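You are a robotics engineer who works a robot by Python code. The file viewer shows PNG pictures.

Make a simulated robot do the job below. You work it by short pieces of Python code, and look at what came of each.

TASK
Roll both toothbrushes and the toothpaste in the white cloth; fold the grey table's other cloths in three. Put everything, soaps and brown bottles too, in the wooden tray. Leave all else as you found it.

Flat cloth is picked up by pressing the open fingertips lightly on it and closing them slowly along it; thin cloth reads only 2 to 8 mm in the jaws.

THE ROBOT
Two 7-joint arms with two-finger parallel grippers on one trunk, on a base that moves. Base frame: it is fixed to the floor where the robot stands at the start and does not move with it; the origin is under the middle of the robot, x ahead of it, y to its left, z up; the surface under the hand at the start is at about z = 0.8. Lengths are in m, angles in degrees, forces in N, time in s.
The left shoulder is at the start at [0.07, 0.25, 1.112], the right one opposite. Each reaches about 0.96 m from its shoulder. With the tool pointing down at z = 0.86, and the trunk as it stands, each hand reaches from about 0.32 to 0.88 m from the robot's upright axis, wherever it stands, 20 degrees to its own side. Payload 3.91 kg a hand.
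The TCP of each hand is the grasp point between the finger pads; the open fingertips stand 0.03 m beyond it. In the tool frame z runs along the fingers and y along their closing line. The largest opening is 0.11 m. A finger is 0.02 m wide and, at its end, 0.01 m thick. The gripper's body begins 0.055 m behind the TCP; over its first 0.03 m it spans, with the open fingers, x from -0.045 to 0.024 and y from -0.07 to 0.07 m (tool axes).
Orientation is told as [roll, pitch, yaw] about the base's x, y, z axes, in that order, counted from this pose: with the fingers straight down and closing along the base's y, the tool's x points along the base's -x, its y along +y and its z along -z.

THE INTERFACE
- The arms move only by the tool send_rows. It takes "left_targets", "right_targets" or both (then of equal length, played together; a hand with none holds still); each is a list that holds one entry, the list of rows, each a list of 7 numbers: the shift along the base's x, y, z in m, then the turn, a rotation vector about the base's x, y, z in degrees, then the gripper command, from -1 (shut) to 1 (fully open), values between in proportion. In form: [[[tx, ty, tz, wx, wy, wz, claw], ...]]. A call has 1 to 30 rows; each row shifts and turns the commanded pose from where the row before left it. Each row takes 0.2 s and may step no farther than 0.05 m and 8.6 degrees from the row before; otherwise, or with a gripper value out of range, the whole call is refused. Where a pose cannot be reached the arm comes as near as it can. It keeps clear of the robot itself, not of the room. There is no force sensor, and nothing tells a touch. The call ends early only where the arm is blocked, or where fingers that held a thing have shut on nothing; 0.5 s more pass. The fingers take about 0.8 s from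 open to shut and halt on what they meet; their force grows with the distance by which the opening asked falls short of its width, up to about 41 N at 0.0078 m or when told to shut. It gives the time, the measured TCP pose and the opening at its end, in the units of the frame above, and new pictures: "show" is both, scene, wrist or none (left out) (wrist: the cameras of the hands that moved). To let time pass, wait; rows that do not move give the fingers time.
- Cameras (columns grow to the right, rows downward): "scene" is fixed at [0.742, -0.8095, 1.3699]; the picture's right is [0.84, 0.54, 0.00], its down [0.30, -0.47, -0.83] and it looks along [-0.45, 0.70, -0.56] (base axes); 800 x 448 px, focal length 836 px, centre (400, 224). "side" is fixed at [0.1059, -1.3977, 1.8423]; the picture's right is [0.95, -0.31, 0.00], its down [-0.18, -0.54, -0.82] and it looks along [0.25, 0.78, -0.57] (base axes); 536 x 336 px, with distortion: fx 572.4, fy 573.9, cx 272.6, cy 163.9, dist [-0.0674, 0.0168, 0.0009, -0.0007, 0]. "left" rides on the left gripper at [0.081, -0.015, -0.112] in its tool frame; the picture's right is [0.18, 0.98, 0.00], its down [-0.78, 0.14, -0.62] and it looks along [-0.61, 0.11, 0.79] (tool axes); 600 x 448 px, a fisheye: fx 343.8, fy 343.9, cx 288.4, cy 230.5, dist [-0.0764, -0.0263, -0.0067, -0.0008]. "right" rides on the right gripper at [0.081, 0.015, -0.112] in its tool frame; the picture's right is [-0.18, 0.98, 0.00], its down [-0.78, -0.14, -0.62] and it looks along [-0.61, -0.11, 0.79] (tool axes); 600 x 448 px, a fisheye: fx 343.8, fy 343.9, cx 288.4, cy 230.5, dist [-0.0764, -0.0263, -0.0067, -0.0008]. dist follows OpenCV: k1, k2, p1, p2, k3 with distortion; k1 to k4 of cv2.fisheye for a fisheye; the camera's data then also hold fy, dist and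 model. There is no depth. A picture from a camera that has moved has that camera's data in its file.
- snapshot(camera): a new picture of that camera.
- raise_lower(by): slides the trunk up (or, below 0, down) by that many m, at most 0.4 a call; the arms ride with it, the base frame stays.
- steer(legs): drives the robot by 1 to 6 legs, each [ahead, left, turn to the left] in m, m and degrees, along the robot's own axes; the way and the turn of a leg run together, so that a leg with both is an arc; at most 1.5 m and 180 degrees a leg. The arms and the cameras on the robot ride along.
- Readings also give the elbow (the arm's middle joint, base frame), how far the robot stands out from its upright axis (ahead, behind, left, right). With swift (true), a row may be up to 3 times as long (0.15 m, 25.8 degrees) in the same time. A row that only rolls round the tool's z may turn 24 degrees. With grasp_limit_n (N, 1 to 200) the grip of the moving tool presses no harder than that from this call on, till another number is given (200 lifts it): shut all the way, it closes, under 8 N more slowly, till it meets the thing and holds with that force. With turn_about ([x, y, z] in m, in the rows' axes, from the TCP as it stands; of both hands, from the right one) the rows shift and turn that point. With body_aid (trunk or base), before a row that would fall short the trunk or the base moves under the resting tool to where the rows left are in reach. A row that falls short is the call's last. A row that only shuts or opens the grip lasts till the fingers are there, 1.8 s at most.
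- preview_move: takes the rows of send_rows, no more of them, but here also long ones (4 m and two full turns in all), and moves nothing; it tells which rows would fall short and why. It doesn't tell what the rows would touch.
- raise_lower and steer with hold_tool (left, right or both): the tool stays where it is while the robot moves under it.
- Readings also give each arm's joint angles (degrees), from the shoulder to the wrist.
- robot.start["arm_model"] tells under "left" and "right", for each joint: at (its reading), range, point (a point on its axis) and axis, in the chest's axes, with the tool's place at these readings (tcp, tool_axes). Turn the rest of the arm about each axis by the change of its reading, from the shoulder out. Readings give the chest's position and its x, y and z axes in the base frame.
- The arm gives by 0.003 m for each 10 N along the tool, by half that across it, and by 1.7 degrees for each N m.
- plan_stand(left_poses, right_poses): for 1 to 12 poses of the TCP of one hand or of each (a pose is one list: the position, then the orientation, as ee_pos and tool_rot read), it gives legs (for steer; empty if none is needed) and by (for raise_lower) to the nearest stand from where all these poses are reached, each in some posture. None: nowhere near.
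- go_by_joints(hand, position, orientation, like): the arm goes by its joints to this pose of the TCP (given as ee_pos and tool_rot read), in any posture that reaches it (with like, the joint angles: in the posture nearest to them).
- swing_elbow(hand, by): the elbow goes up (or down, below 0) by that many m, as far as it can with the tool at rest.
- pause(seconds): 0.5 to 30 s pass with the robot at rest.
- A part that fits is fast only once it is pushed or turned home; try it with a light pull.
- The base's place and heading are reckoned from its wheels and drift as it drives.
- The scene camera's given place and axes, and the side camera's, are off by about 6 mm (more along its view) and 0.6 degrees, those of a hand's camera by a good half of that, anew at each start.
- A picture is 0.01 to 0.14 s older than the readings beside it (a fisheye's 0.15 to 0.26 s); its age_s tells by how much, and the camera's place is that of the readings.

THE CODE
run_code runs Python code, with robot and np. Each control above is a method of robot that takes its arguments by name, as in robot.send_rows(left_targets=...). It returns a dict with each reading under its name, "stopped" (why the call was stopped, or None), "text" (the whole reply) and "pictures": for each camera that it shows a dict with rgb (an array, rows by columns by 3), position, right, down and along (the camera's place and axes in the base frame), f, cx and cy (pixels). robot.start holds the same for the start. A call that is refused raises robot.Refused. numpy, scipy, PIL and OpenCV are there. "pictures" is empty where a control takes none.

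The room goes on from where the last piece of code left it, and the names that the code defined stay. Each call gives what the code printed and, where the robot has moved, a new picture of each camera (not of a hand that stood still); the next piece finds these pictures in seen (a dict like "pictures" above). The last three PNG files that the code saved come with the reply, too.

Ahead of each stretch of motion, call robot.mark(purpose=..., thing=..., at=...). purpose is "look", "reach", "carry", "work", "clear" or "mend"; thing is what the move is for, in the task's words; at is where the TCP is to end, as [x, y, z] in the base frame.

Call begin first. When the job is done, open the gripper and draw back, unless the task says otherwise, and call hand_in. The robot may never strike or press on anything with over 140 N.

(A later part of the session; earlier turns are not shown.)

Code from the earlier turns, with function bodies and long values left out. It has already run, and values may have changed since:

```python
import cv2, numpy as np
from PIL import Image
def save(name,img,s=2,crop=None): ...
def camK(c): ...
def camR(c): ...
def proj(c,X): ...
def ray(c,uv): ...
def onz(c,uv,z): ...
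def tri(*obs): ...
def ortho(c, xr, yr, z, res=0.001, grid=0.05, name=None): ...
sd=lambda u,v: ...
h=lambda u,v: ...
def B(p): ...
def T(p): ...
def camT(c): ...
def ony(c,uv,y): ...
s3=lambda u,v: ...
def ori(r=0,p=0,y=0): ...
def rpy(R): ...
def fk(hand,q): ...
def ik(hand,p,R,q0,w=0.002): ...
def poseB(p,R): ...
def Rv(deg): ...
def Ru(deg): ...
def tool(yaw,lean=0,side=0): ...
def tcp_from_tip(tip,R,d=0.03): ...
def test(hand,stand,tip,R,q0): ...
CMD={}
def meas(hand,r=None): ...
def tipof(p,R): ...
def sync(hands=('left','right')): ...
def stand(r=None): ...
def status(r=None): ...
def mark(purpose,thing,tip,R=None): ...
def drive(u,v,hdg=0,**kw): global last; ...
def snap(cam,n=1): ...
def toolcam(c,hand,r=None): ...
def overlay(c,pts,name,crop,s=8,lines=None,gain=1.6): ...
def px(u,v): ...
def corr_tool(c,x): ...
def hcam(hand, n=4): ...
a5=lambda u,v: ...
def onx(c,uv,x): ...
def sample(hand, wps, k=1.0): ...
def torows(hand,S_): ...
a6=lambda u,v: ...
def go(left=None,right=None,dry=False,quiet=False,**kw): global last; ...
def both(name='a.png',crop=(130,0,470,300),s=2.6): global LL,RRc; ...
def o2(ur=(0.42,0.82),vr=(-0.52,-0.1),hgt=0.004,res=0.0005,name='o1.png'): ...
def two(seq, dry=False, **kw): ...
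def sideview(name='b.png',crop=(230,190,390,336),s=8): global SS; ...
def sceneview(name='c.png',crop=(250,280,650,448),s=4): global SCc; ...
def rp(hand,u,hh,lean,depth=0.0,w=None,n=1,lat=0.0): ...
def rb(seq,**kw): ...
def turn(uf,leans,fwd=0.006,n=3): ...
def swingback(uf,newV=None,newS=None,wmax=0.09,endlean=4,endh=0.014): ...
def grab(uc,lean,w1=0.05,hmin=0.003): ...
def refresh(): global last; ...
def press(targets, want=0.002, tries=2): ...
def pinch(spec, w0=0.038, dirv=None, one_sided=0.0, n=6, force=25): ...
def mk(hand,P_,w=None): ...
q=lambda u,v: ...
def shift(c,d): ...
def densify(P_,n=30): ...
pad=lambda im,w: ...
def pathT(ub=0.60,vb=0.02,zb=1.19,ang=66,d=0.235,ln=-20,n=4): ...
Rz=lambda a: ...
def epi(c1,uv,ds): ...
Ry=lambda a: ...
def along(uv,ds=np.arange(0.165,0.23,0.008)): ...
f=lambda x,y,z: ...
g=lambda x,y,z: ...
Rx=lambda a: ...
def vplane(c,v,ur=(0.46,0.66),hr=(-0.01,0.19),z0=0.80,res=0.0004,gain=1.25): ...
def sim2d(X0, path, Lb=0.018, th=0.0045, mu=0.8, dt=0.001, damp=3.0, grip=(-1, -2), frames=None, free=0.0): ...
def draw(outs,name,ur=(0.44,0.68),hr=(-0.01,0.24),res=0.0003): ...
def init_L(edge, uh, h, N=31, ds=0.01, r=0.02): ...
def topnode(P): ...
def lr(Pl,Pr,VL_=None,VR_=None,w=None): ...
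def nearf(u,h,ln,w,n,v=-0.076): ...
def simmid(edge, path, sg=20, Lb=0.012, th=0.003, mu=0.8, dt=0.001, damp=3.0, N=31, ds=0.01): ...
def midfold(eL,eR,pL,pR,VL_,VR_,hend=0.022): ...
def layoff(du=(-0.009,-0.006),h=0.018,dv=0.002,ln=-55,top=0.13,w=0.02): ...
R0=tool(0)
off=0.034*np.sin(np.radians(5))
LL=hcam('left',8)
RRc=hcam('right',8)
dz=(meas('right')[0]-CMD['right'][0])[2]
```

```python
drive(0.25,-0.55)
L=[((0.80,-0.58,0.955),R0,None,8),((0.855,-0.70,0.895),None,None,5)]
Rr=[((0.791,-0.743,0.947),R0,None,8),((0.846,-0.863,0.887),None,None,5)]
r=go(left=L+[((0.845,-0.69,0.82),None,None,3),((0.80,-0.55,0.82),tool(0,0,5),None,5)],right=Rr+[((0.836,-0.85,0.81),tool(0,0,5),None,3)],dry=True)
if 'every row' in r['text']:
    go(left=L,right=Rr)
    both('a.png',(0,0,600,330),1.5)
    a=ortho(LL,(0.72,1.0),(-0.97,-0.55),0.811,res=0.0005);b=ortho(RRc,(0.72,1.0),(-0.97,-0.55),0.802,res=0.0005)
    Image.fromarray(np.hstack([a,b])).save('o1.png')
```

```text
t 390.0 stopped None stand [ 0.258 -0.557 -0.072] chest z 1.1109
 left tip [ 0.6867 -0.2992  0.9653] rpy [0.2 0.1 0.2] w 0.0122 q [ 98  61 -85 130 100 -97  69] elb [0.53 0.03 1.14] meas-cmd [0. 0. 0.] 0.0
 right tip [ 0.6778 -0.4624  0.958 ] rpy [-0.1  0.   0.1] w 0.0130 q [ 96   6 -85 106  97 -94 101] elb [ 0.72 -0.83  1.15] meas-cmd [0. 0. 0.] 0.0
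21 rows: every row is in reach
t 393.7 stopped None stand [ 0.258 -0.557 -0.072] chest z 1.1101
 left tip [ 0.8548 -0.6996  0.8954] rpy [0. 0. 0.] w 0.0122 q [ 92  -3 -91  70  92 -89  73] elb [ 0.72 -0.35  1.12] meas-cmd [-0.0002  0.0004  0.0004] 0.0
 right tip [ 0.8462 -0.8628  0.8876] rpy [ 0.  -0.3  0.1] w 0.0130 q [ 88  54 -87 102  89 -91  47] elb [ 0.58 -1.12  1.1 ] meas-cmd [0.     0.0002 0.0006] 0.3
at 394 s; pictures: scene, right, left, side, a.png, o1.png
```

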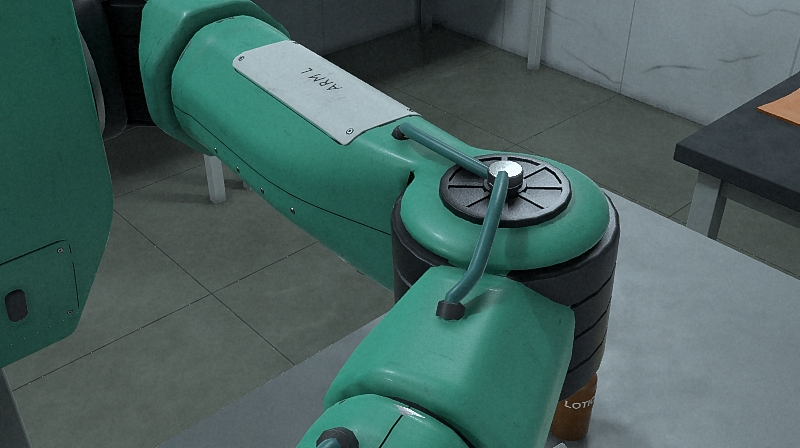

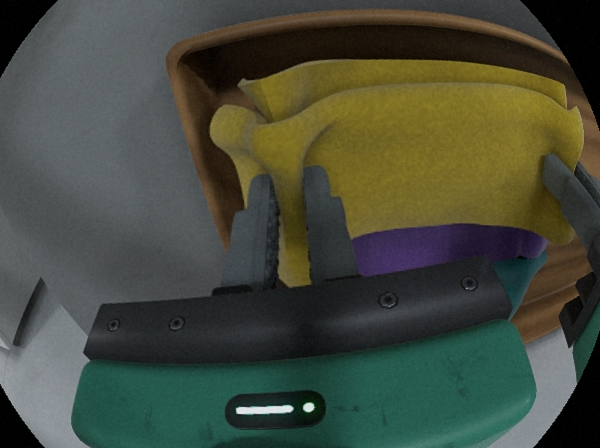

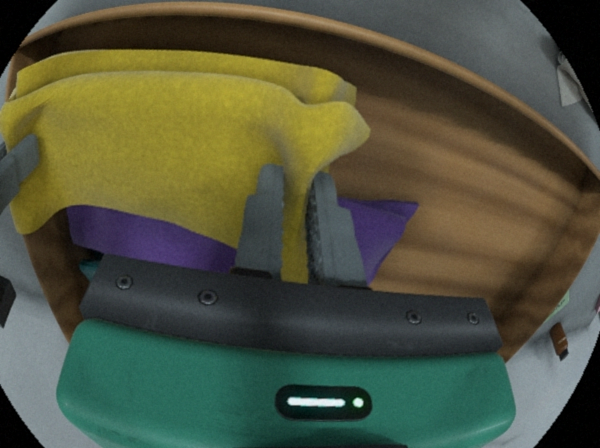

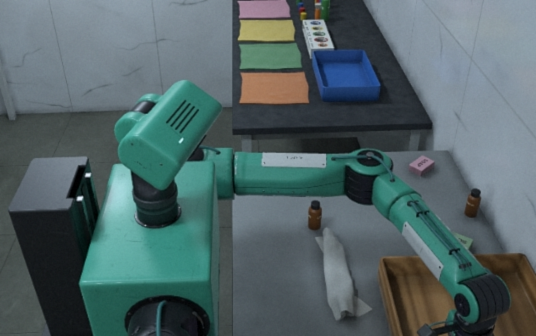

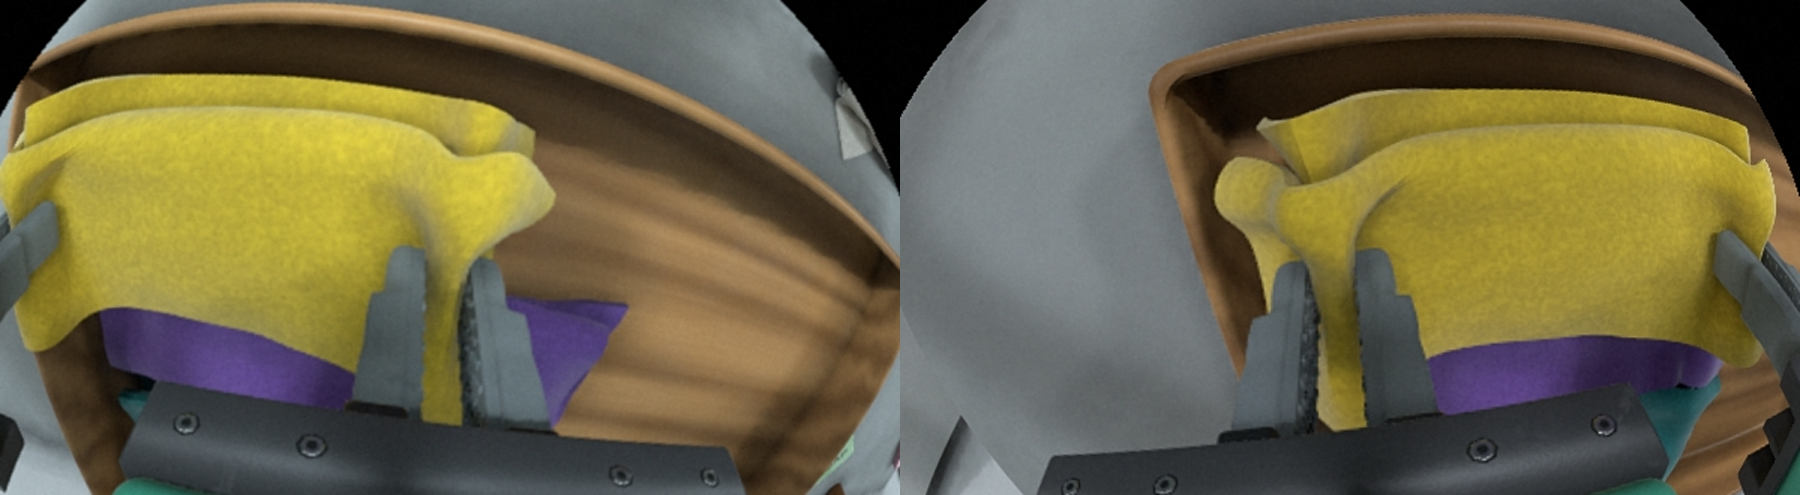

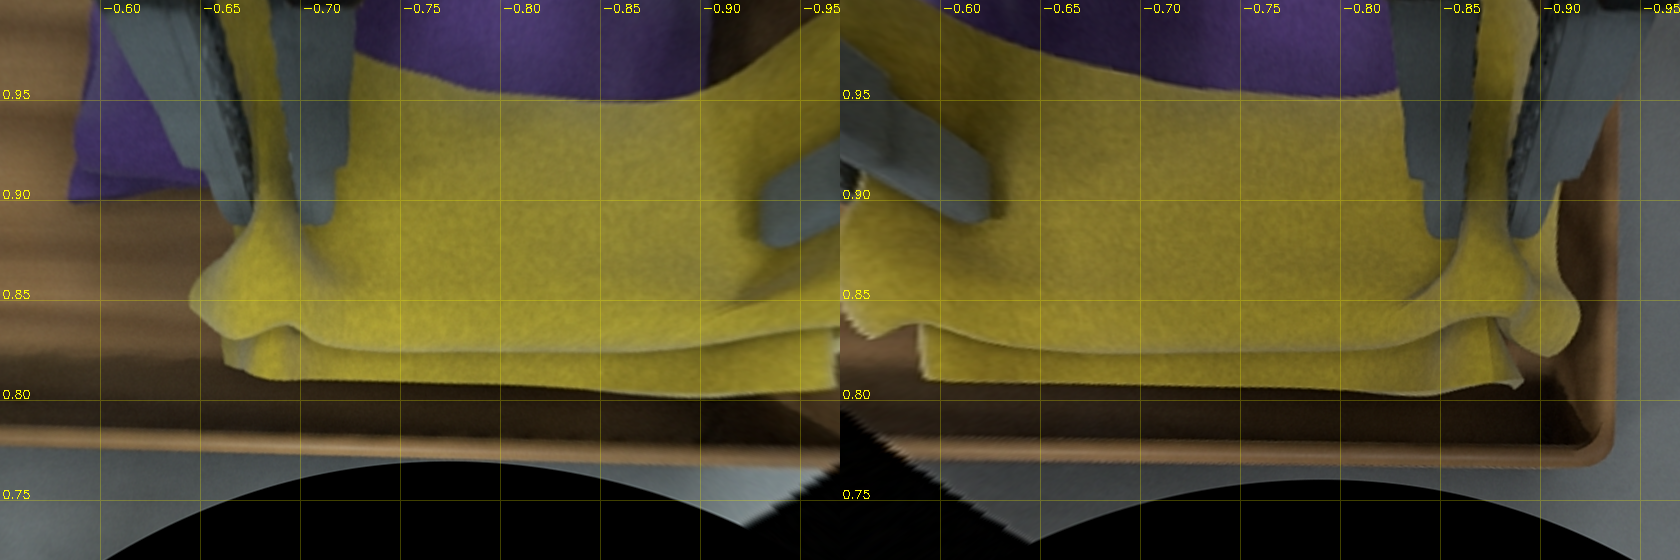

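```python
Rr5=tool(0,0,5)
go(left=[((0.853,-0.705,0.868),None,None,3),((0.851,-0.689,0.856),None,None,4)],
   right=[((0.844,-0.866,0.843),None,None,3),((0.842,-0.846,0.8115),Rr5,None,4)])
both('a.png',(60,0,540,300),1.9)
a=ortho(LL,(0.76,0.96),(-0.95,-0.55),0.818,res=0.0005);b=ortho(RRc,(0.76,0.96),(-0.95,-0.55),0.809,res=0.0005)
Image.fromarray(np.hstack([a,b])).save('o1.png')
```

```text
t 395.6 stopped None stand [ 0.258 -0.557 -0.072] chest z 1.11
 left tip [ 0.8504 -0.6903  0.856 ] rpy [-0.3  0.1  0. ] w 0.0122 q [ 88  -2 -93  72  89 -87  74] elb [ 0.72 -0.34  1.1 ] meas-cmd [-0.0006 -0.0011 -0.    ] 0.3
 right tip [ 0.8433 -0.8445  0.8161] rpy [ 5.  -0.4  0. ] w 0.0133 q [ 80  54 -88 101  86 -82  47] elb [ 0.57 -1.12  1.07] meas-cmd [0.0011 0.0015 0.0046] 0.4
at 396 s; pictures: scene, right, left, side, a.png, o1.png
```

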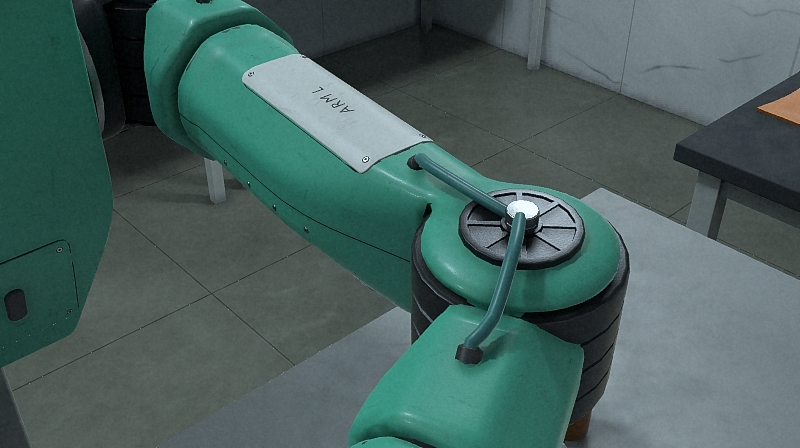

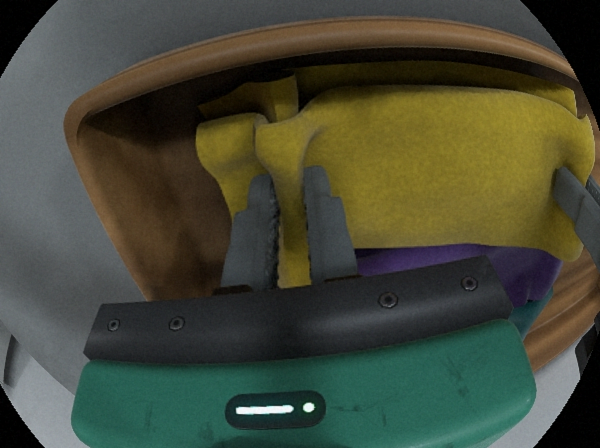

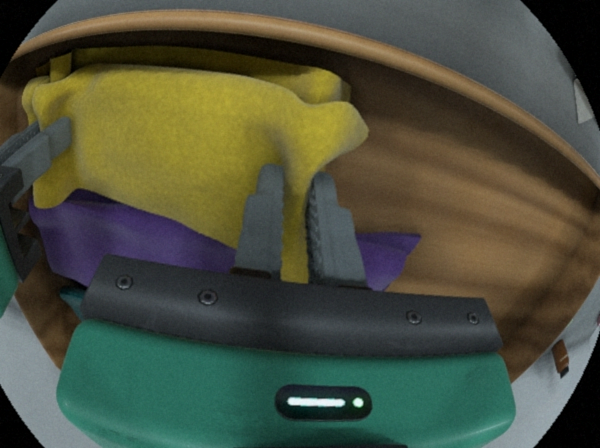

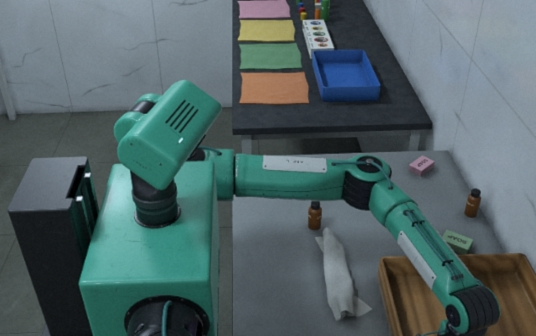

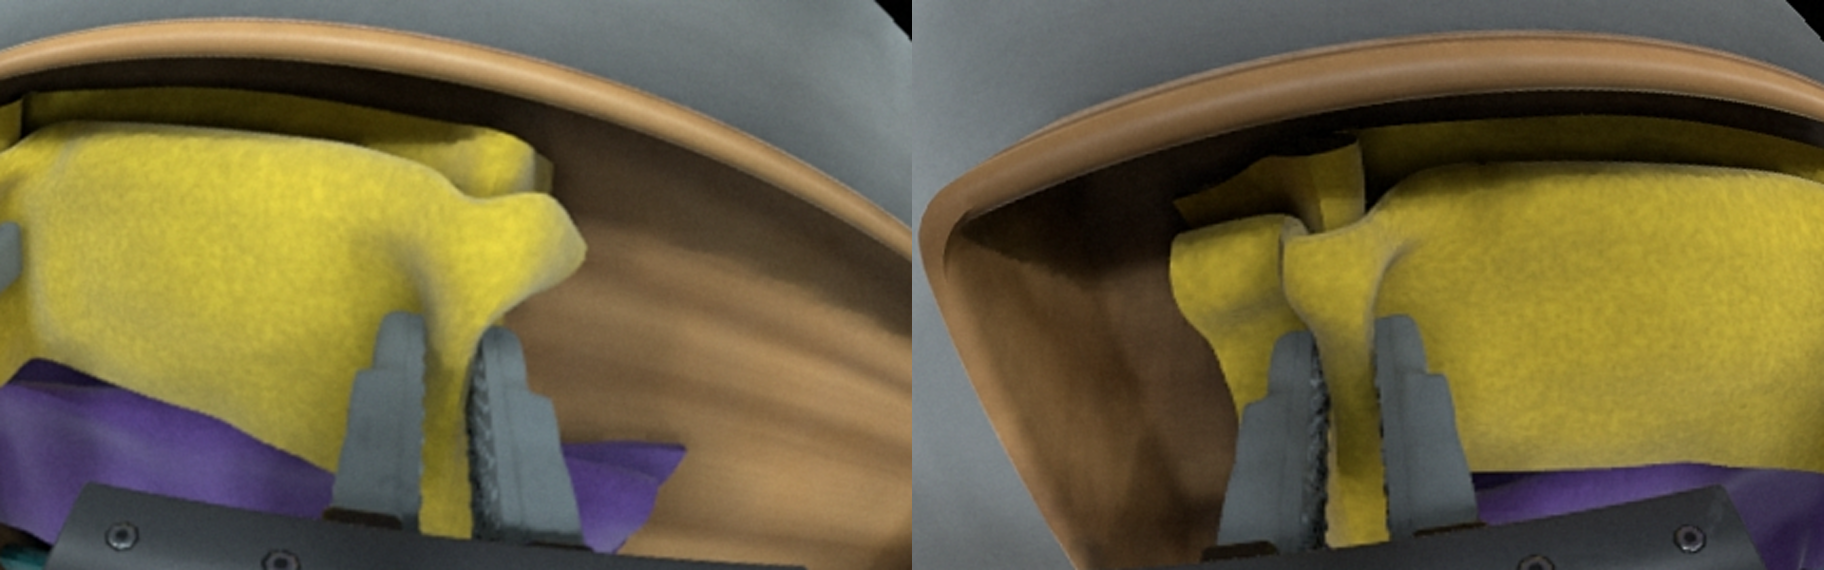

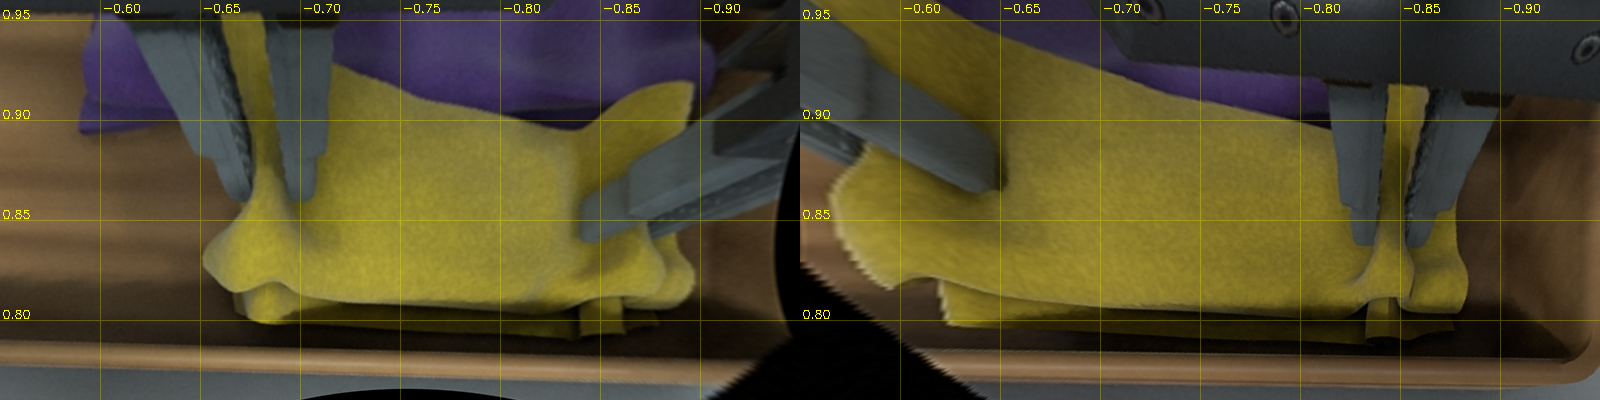

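```python
mark('work','yellow cloth',(0.852,-0.64,0.856),R0)
go(left=[((0.851,-0.689,0.856),None,None,1),((0.8515,-0.668,0.856),None,None,3),((0.852,-0.640,0.856),None,None,4)],
   right=[((0.842,-0.845,0.813),None,0.014,1),((0.842,-0.8345,0.814),None,0.035,3),((0.842,-0.824,0.815),None,0.056,3)])
both('a.png',(60,0,540,300),1.9)
a=ortho(LL,(0.76,0.96),(-0.95,-0.55),0.818,res=0.0005);b=ortho(RRc,(0.76,0.96),(-0.95,-0.55),0.809,res=0.0005)
Image.fromarray(np.hstack([a,b])).save('o1.png')
Image.fromarray(overlay(LL,[],None,(230,40,420,220),5,gain=2.0)).save('b.png')
```

```text
t 397.6 stopped None stand [ 0.258 -0.557 -0.072] chest z 1.1105
 left tip [ 0.8518 -0.6404  0.8561] rpy [-0.1  0.   0.1] w 0.0122 q [ 89   5 -93  79  89 -86  74] elb [ 0.73 -0.29  1.1 ] meas-cmd [-0.0002 -0.0003  0.0001] 0.2
 right tip [ 0.8422 -0.8235  0.8165] rpy [ 5.3  0.  -0.1] w 0.0556 q [ 81  52 -89 102  87 -81  49] elb [ 0.58 -1.11  1.07] meas-cmd [0.0002 0.0003 0.0015] 0.3
at 398 s; pictures: scene, right, left, side, a.png, o1.png, b.png
```

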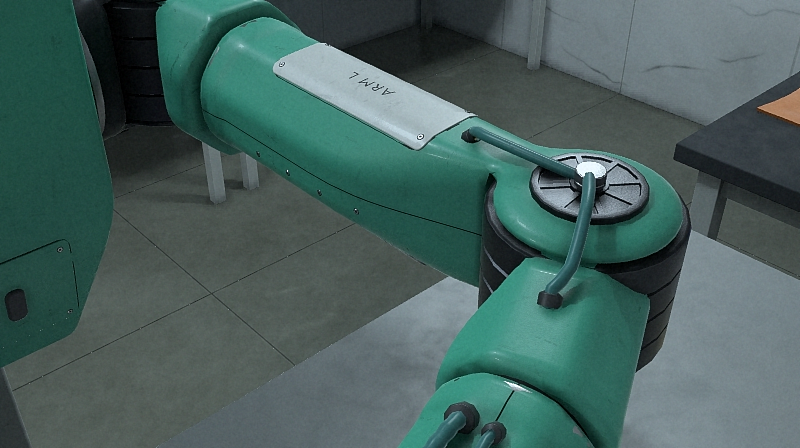

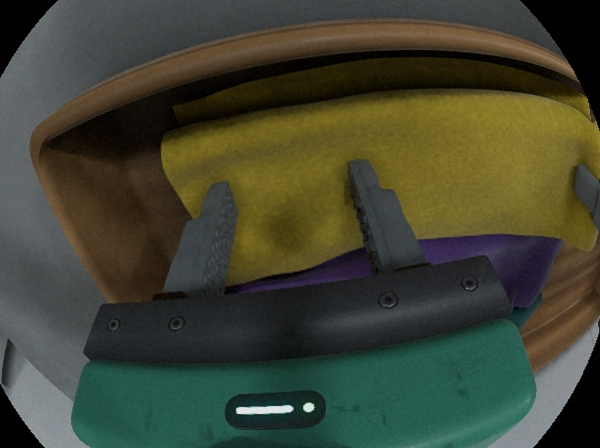

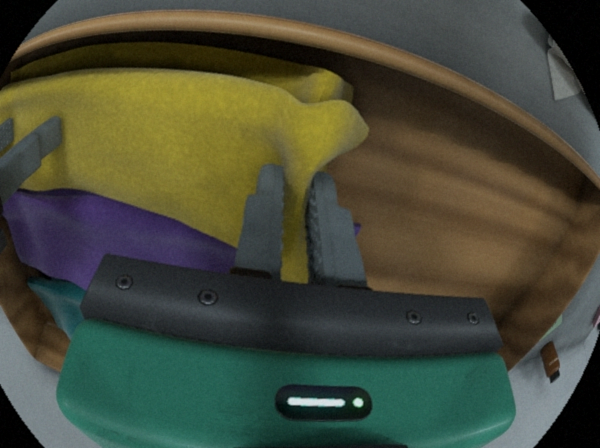

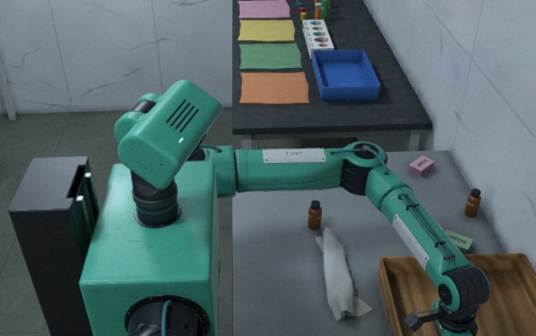

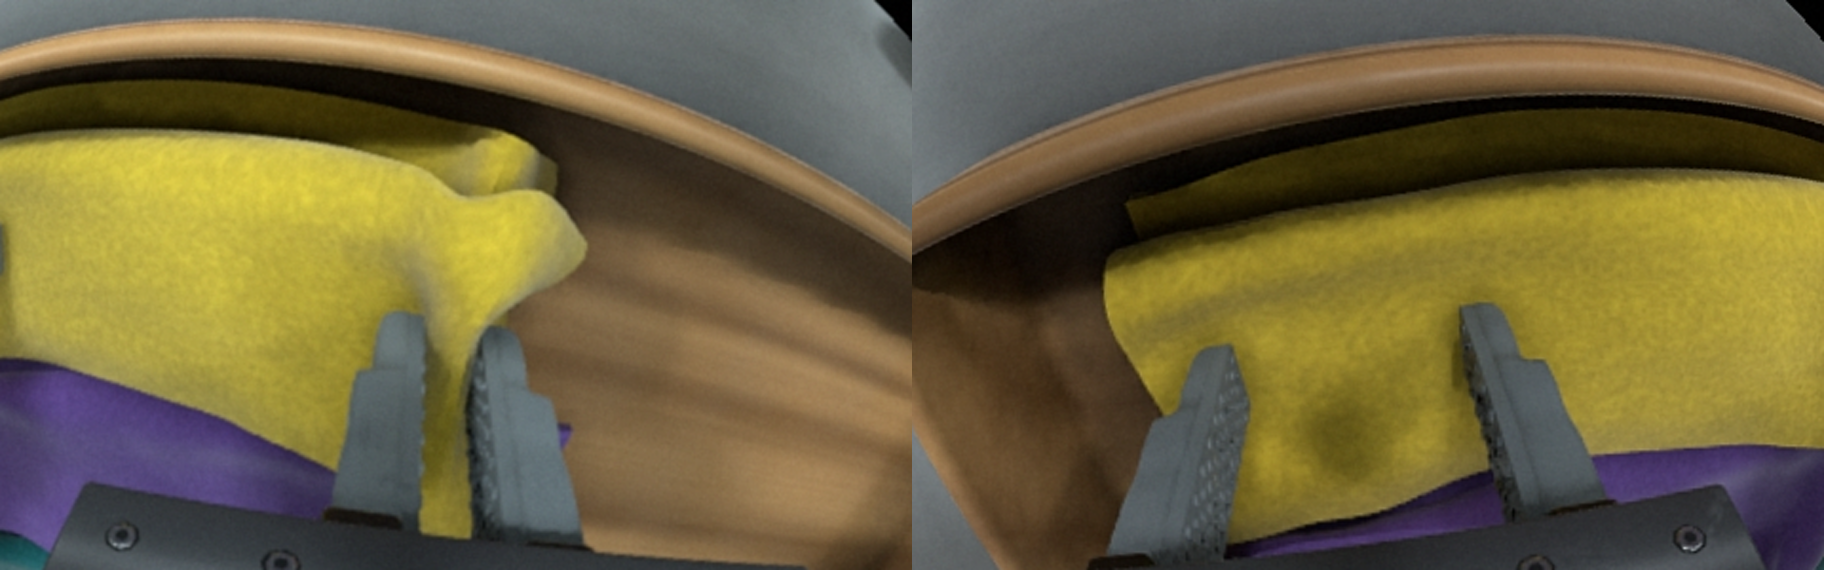

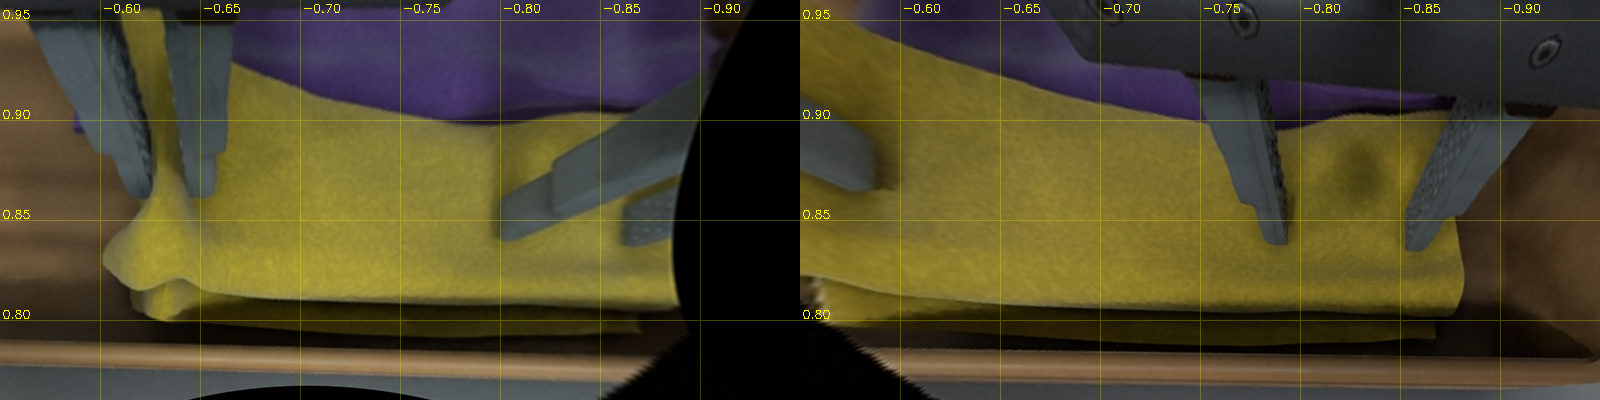

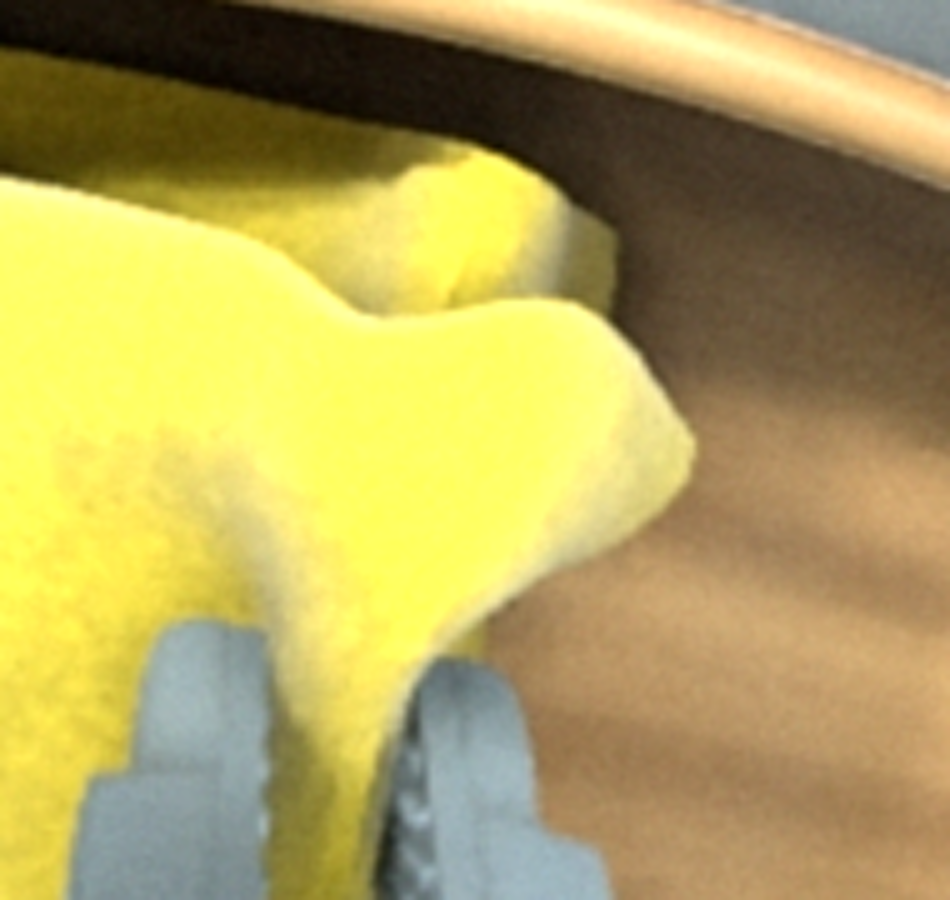

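```python
Rl2=tool(0,0,-4)
mark('carry','yellow cloth',(0.852,-0.652,0.8175),Rl2)
go(left=[((0.852,-0.643,0.843),None,None,2),((0.852,-0.653,0.8175),Rl2,None,3)],right=[((0.842,-0.824,0.8142),None,None,5)])
both('a.png',(60,0,540,300),1.9)
a=ortho(LL,(0.76,0.96),(-0.95,-0.55),0.815,res=0.0005);b=ortho(RRc,(0.76,0.96),(-0.95,-0.55),0.809,res=0.0005)
Image.fromarray(np.hstack([a,b])).save('o1.png')
Image.fromarray(overlay(LL,[],None,(230,40,420,260),4,gain=1.6)).save('b.png')
```

```text
t 399.2 stopped None stand [ 0.258 -0.557 -0.072] chest z 1.111
 left tip [ 0.8516 -0.6529  0.8263] rpy [-4.3  0.  -0.1] w 0.0117 q [ 86   5 -94  79  88 -81  73] elb [ 0.72 -0.29  1.08] meas-cmd [-0.0004  0.0002  0.0088] 0.3
 right tip [ 0.842  -0.8237  0.8155] rpy [ 5.3  0.  -0.1] w 0.0556 q [ 81  52 -89 101  87 -81  49] elb [ 0.59 -1.11  1.07] meas-cmd [0.     0.0002 0.0013] 0.3
at 399 s; pictures: scene, left, side, a.png, o1.png, b.png
```

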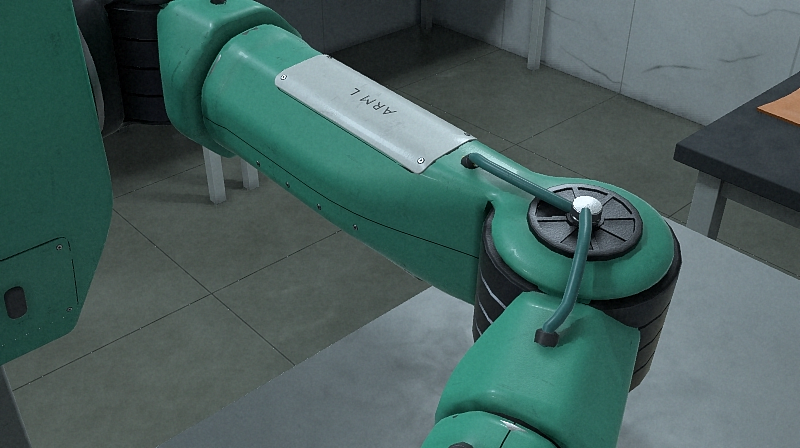

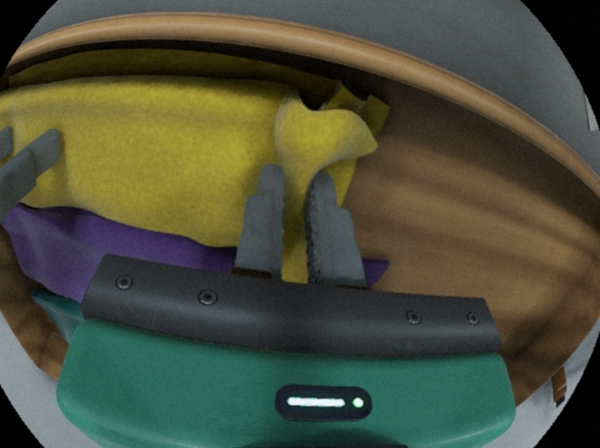

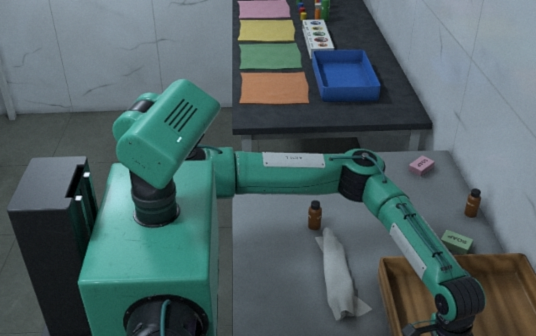

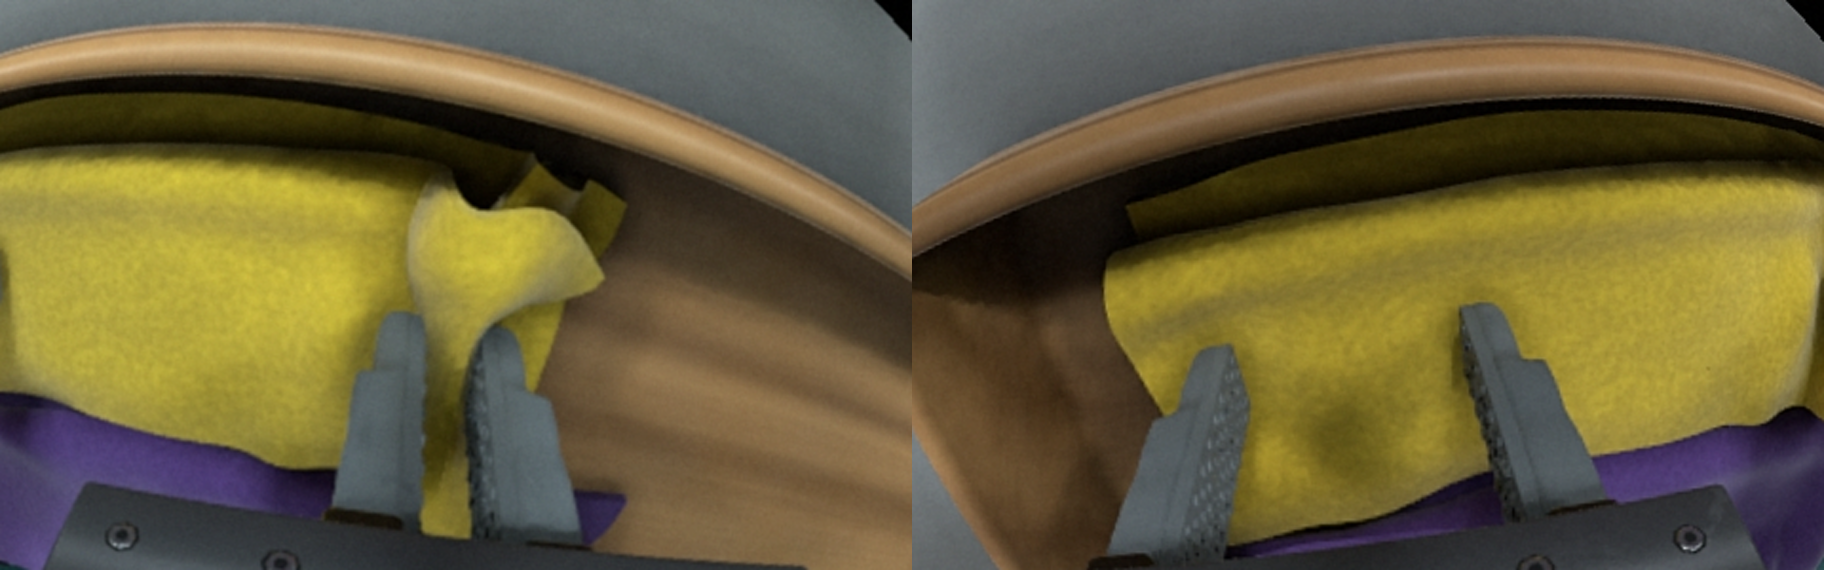

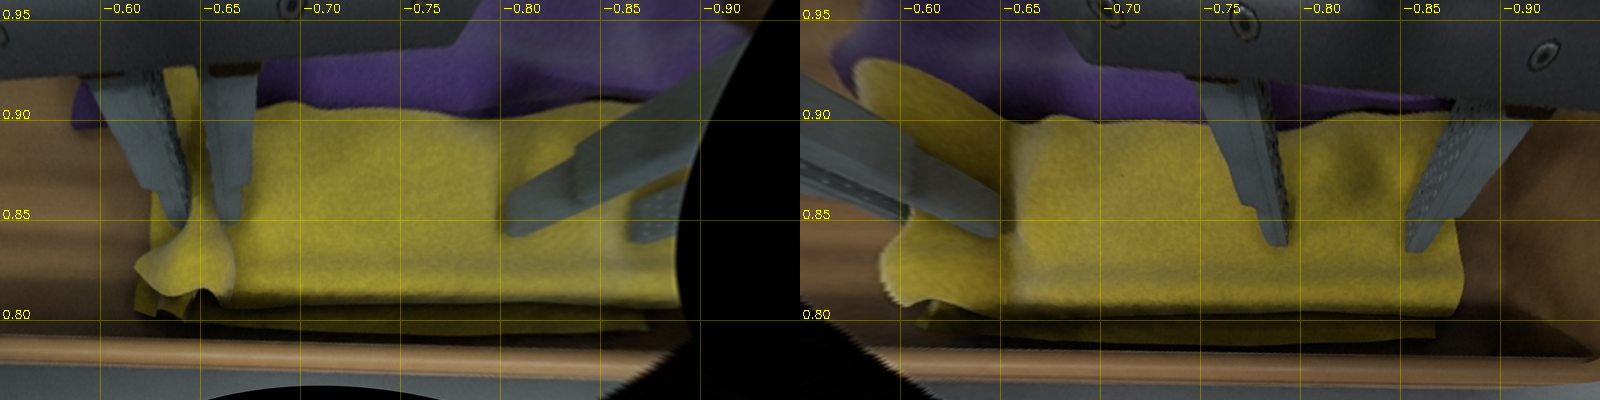

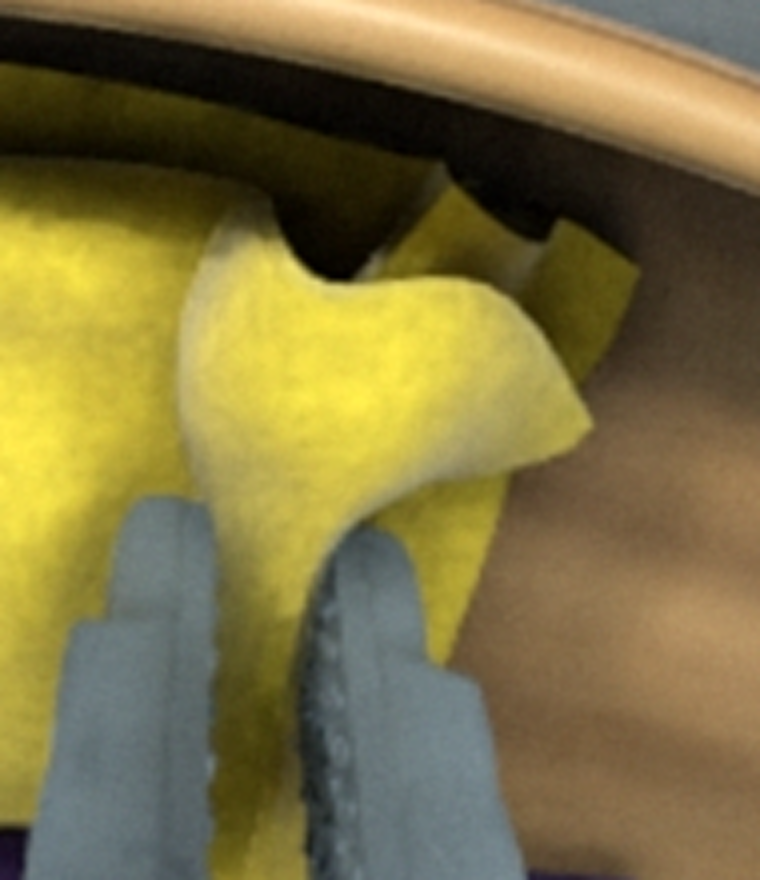

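```python
mark('work','yellow cloth',(0.852,-0.626,0.82),tool(0,0,-8))
go(left=[((0.852,-0.653,0.822),tool(0,0,-7),0.013,2),((0.852,-0.640,0.8205),tool(0,0,-8),0.036,3),((0.852,-0.627,0.8205),None,0.058,3)])
both('a.png',(60,0,540,300),1.9)
a=ortho(LL,(0.76,0.96),(-0.95,-0.55),0.815,res=0.0005);b=ortho(RRc,(0.76,0.96),(-0.95,-0.55),0.809,res=0.0005)
Image.fromarray(np.hstack([a,b])).save('o1.png')
Image.fromarray(overlay(LL,[],None,(190,40,420,290),4,gain=1.6)).save('b.png')
```

```text
t 401.1 stopped None stand [ 0.258 -0.557 -0.072] chest z 1.1108
 left tip [ 0.8513 -0.6268  0.8212] rpy [-8.  0.  0.] w 0.0585 q [ 84  11 -92  84  87 -78  72] elb [ 0.72 -0.25  1.07] meas-cmd [-0.0007  0.0002  0.0007] 0.0
 right tip [ 0.8423 -0.8238  0.8156] rpy [ 5.3  0.1 -0.1] w 0.0556 q [ 81  52 -89 102  87 -81  49] elb [ 0.58 -1.11  1.07] meas-cmd [0.0003 0.0001 0.0014] 0.3
at 401 s; pictures: scene, left, side, a.png, o1.png, b.png
```

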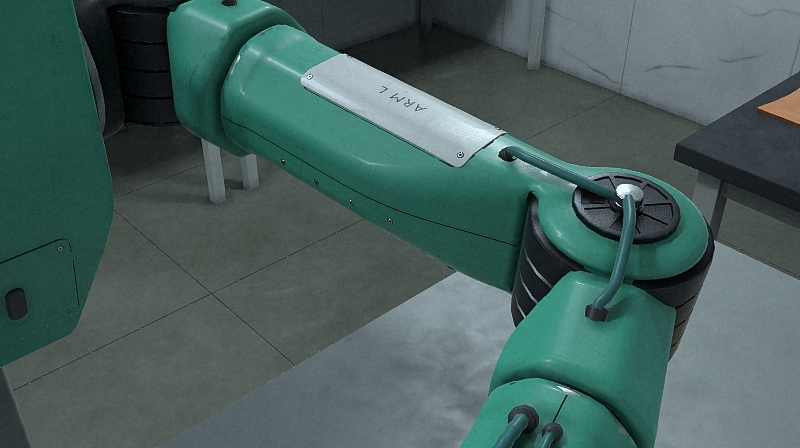

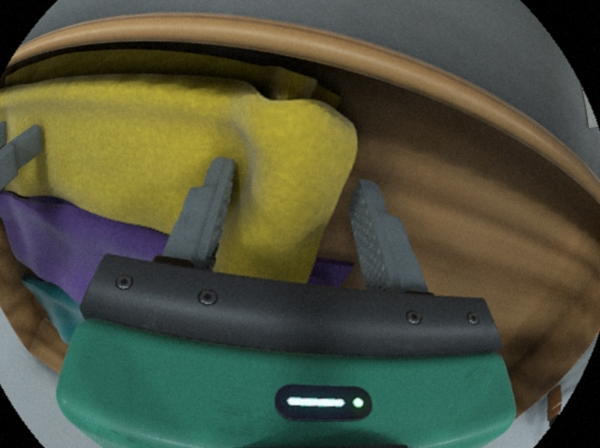

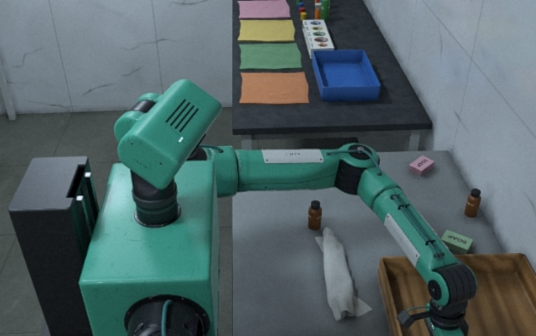

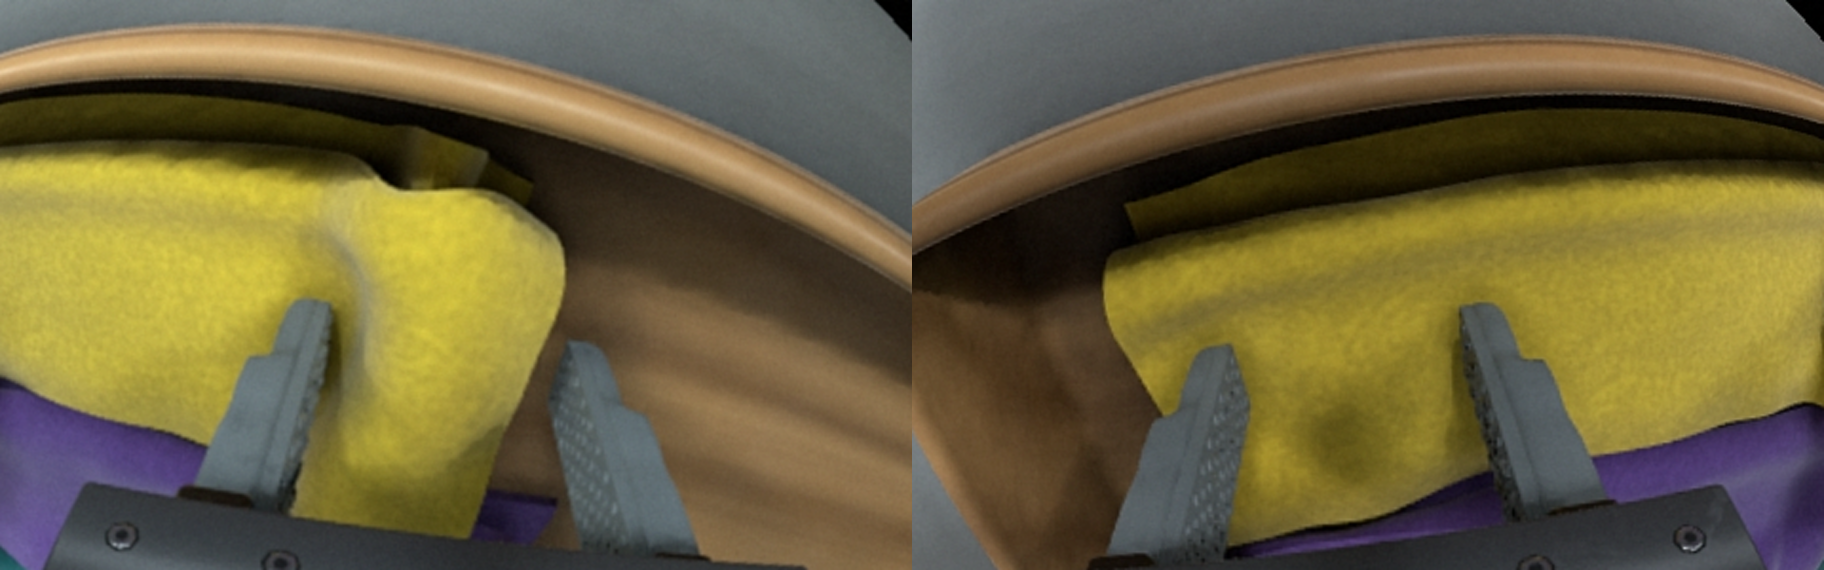

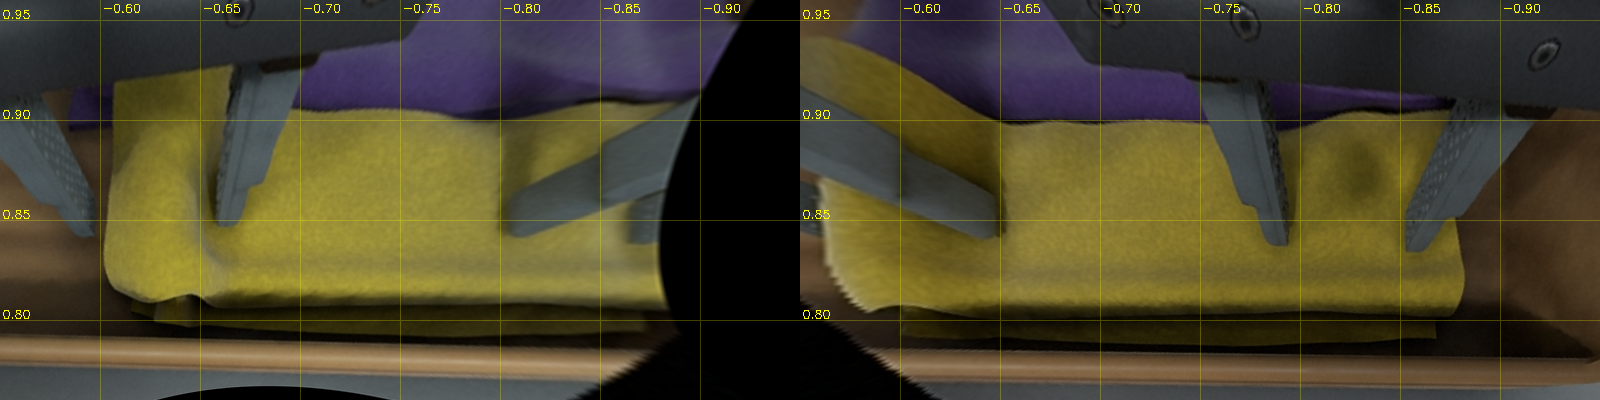

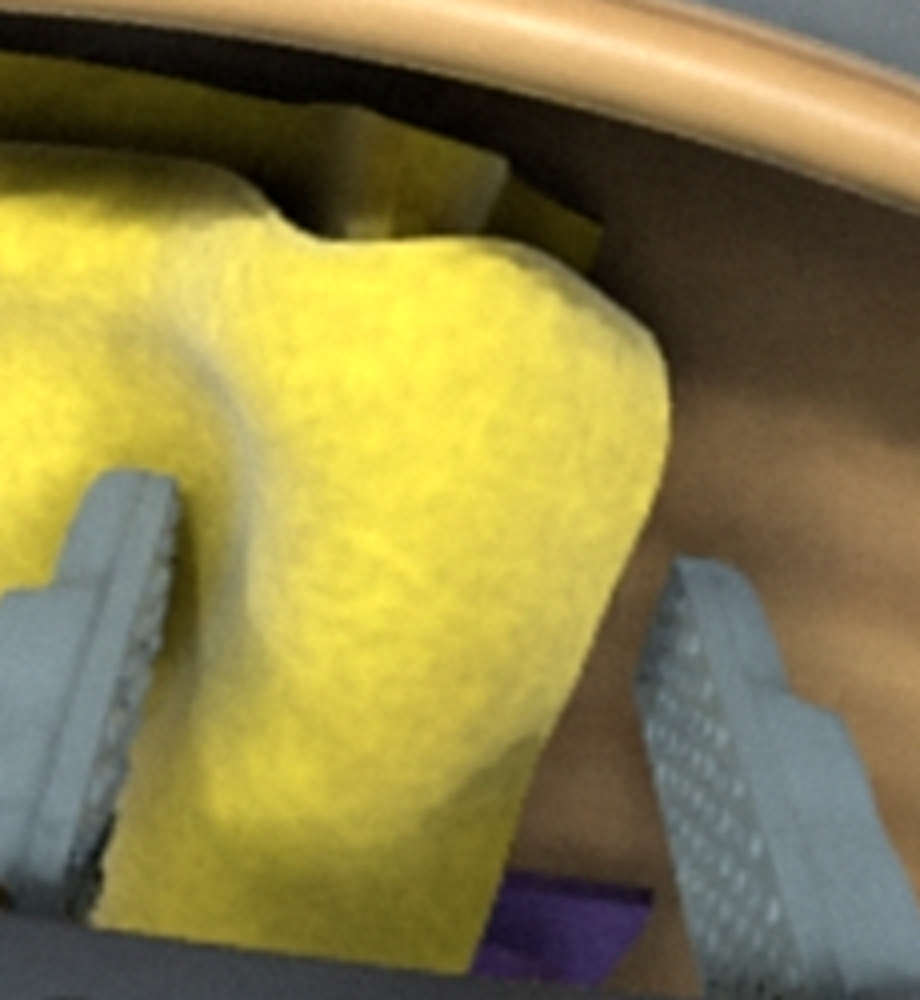

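```python
Rk=tool(0,0,5)
L=[((0.848,-0.622,0.858),tool(0,0,-4),None,3),((0.803,-0.582,0.855),Rk,None,4),((0.798,-0.578,0.8215+off),None,None,3),((0.806,-0.587,0.821+off),None,None,2),((0.806,-0.587,0.814+off),None,None,2)]
r=go(left=L,dry=True)
if 'every row' in r['text']:
    mark('mend','yellow cloth',L[-1][0],Rk)
    go(left=L)
    LL=hcam('left',4);RRc=hcam('right',4)
    Image.fromarray(overlay(LL,[],None,(120,60,420,280),4,gain=2.0)).save('a.png')
    a=ortho(LL,(0.76,0.96),(-0.80,-0.50),0.815,res=0.0005);b=ortho(RRc,(0.76,0.96),(-0.80,-0.50),0.809,res=0.0005)
    Image.fromarray(np.hstack([a,b])).save('o1.png')
```

```text
14 rows: every row is in reach
t 404.4 stopped None stand [ 0.258 -0.557 -0.072] chest z 1.1113
 left tip [ 0.8057 -0.5861  0.8175] rpy [4.9 0.1 0. ] w 0.0582 q [ 87  12 -97  92  86 -87  80] elb [ 0.72 -0.25  1.09] meas-cmd [-0.0003  0.001   0.0006] 0.1
 right tip [ 0.8423 -0.8238  0.8155] rpy [ 5.3  0.1 -0.2] w 0.0556 q [ 81  52 -89 102  87 -81  49] elb [ 0.58 -1.11  1.07] meas-cmd [0.0003 0.0001 0.0013] 0.4
at 404 s; pictures: scene, left, side, a.png, o1.png
```

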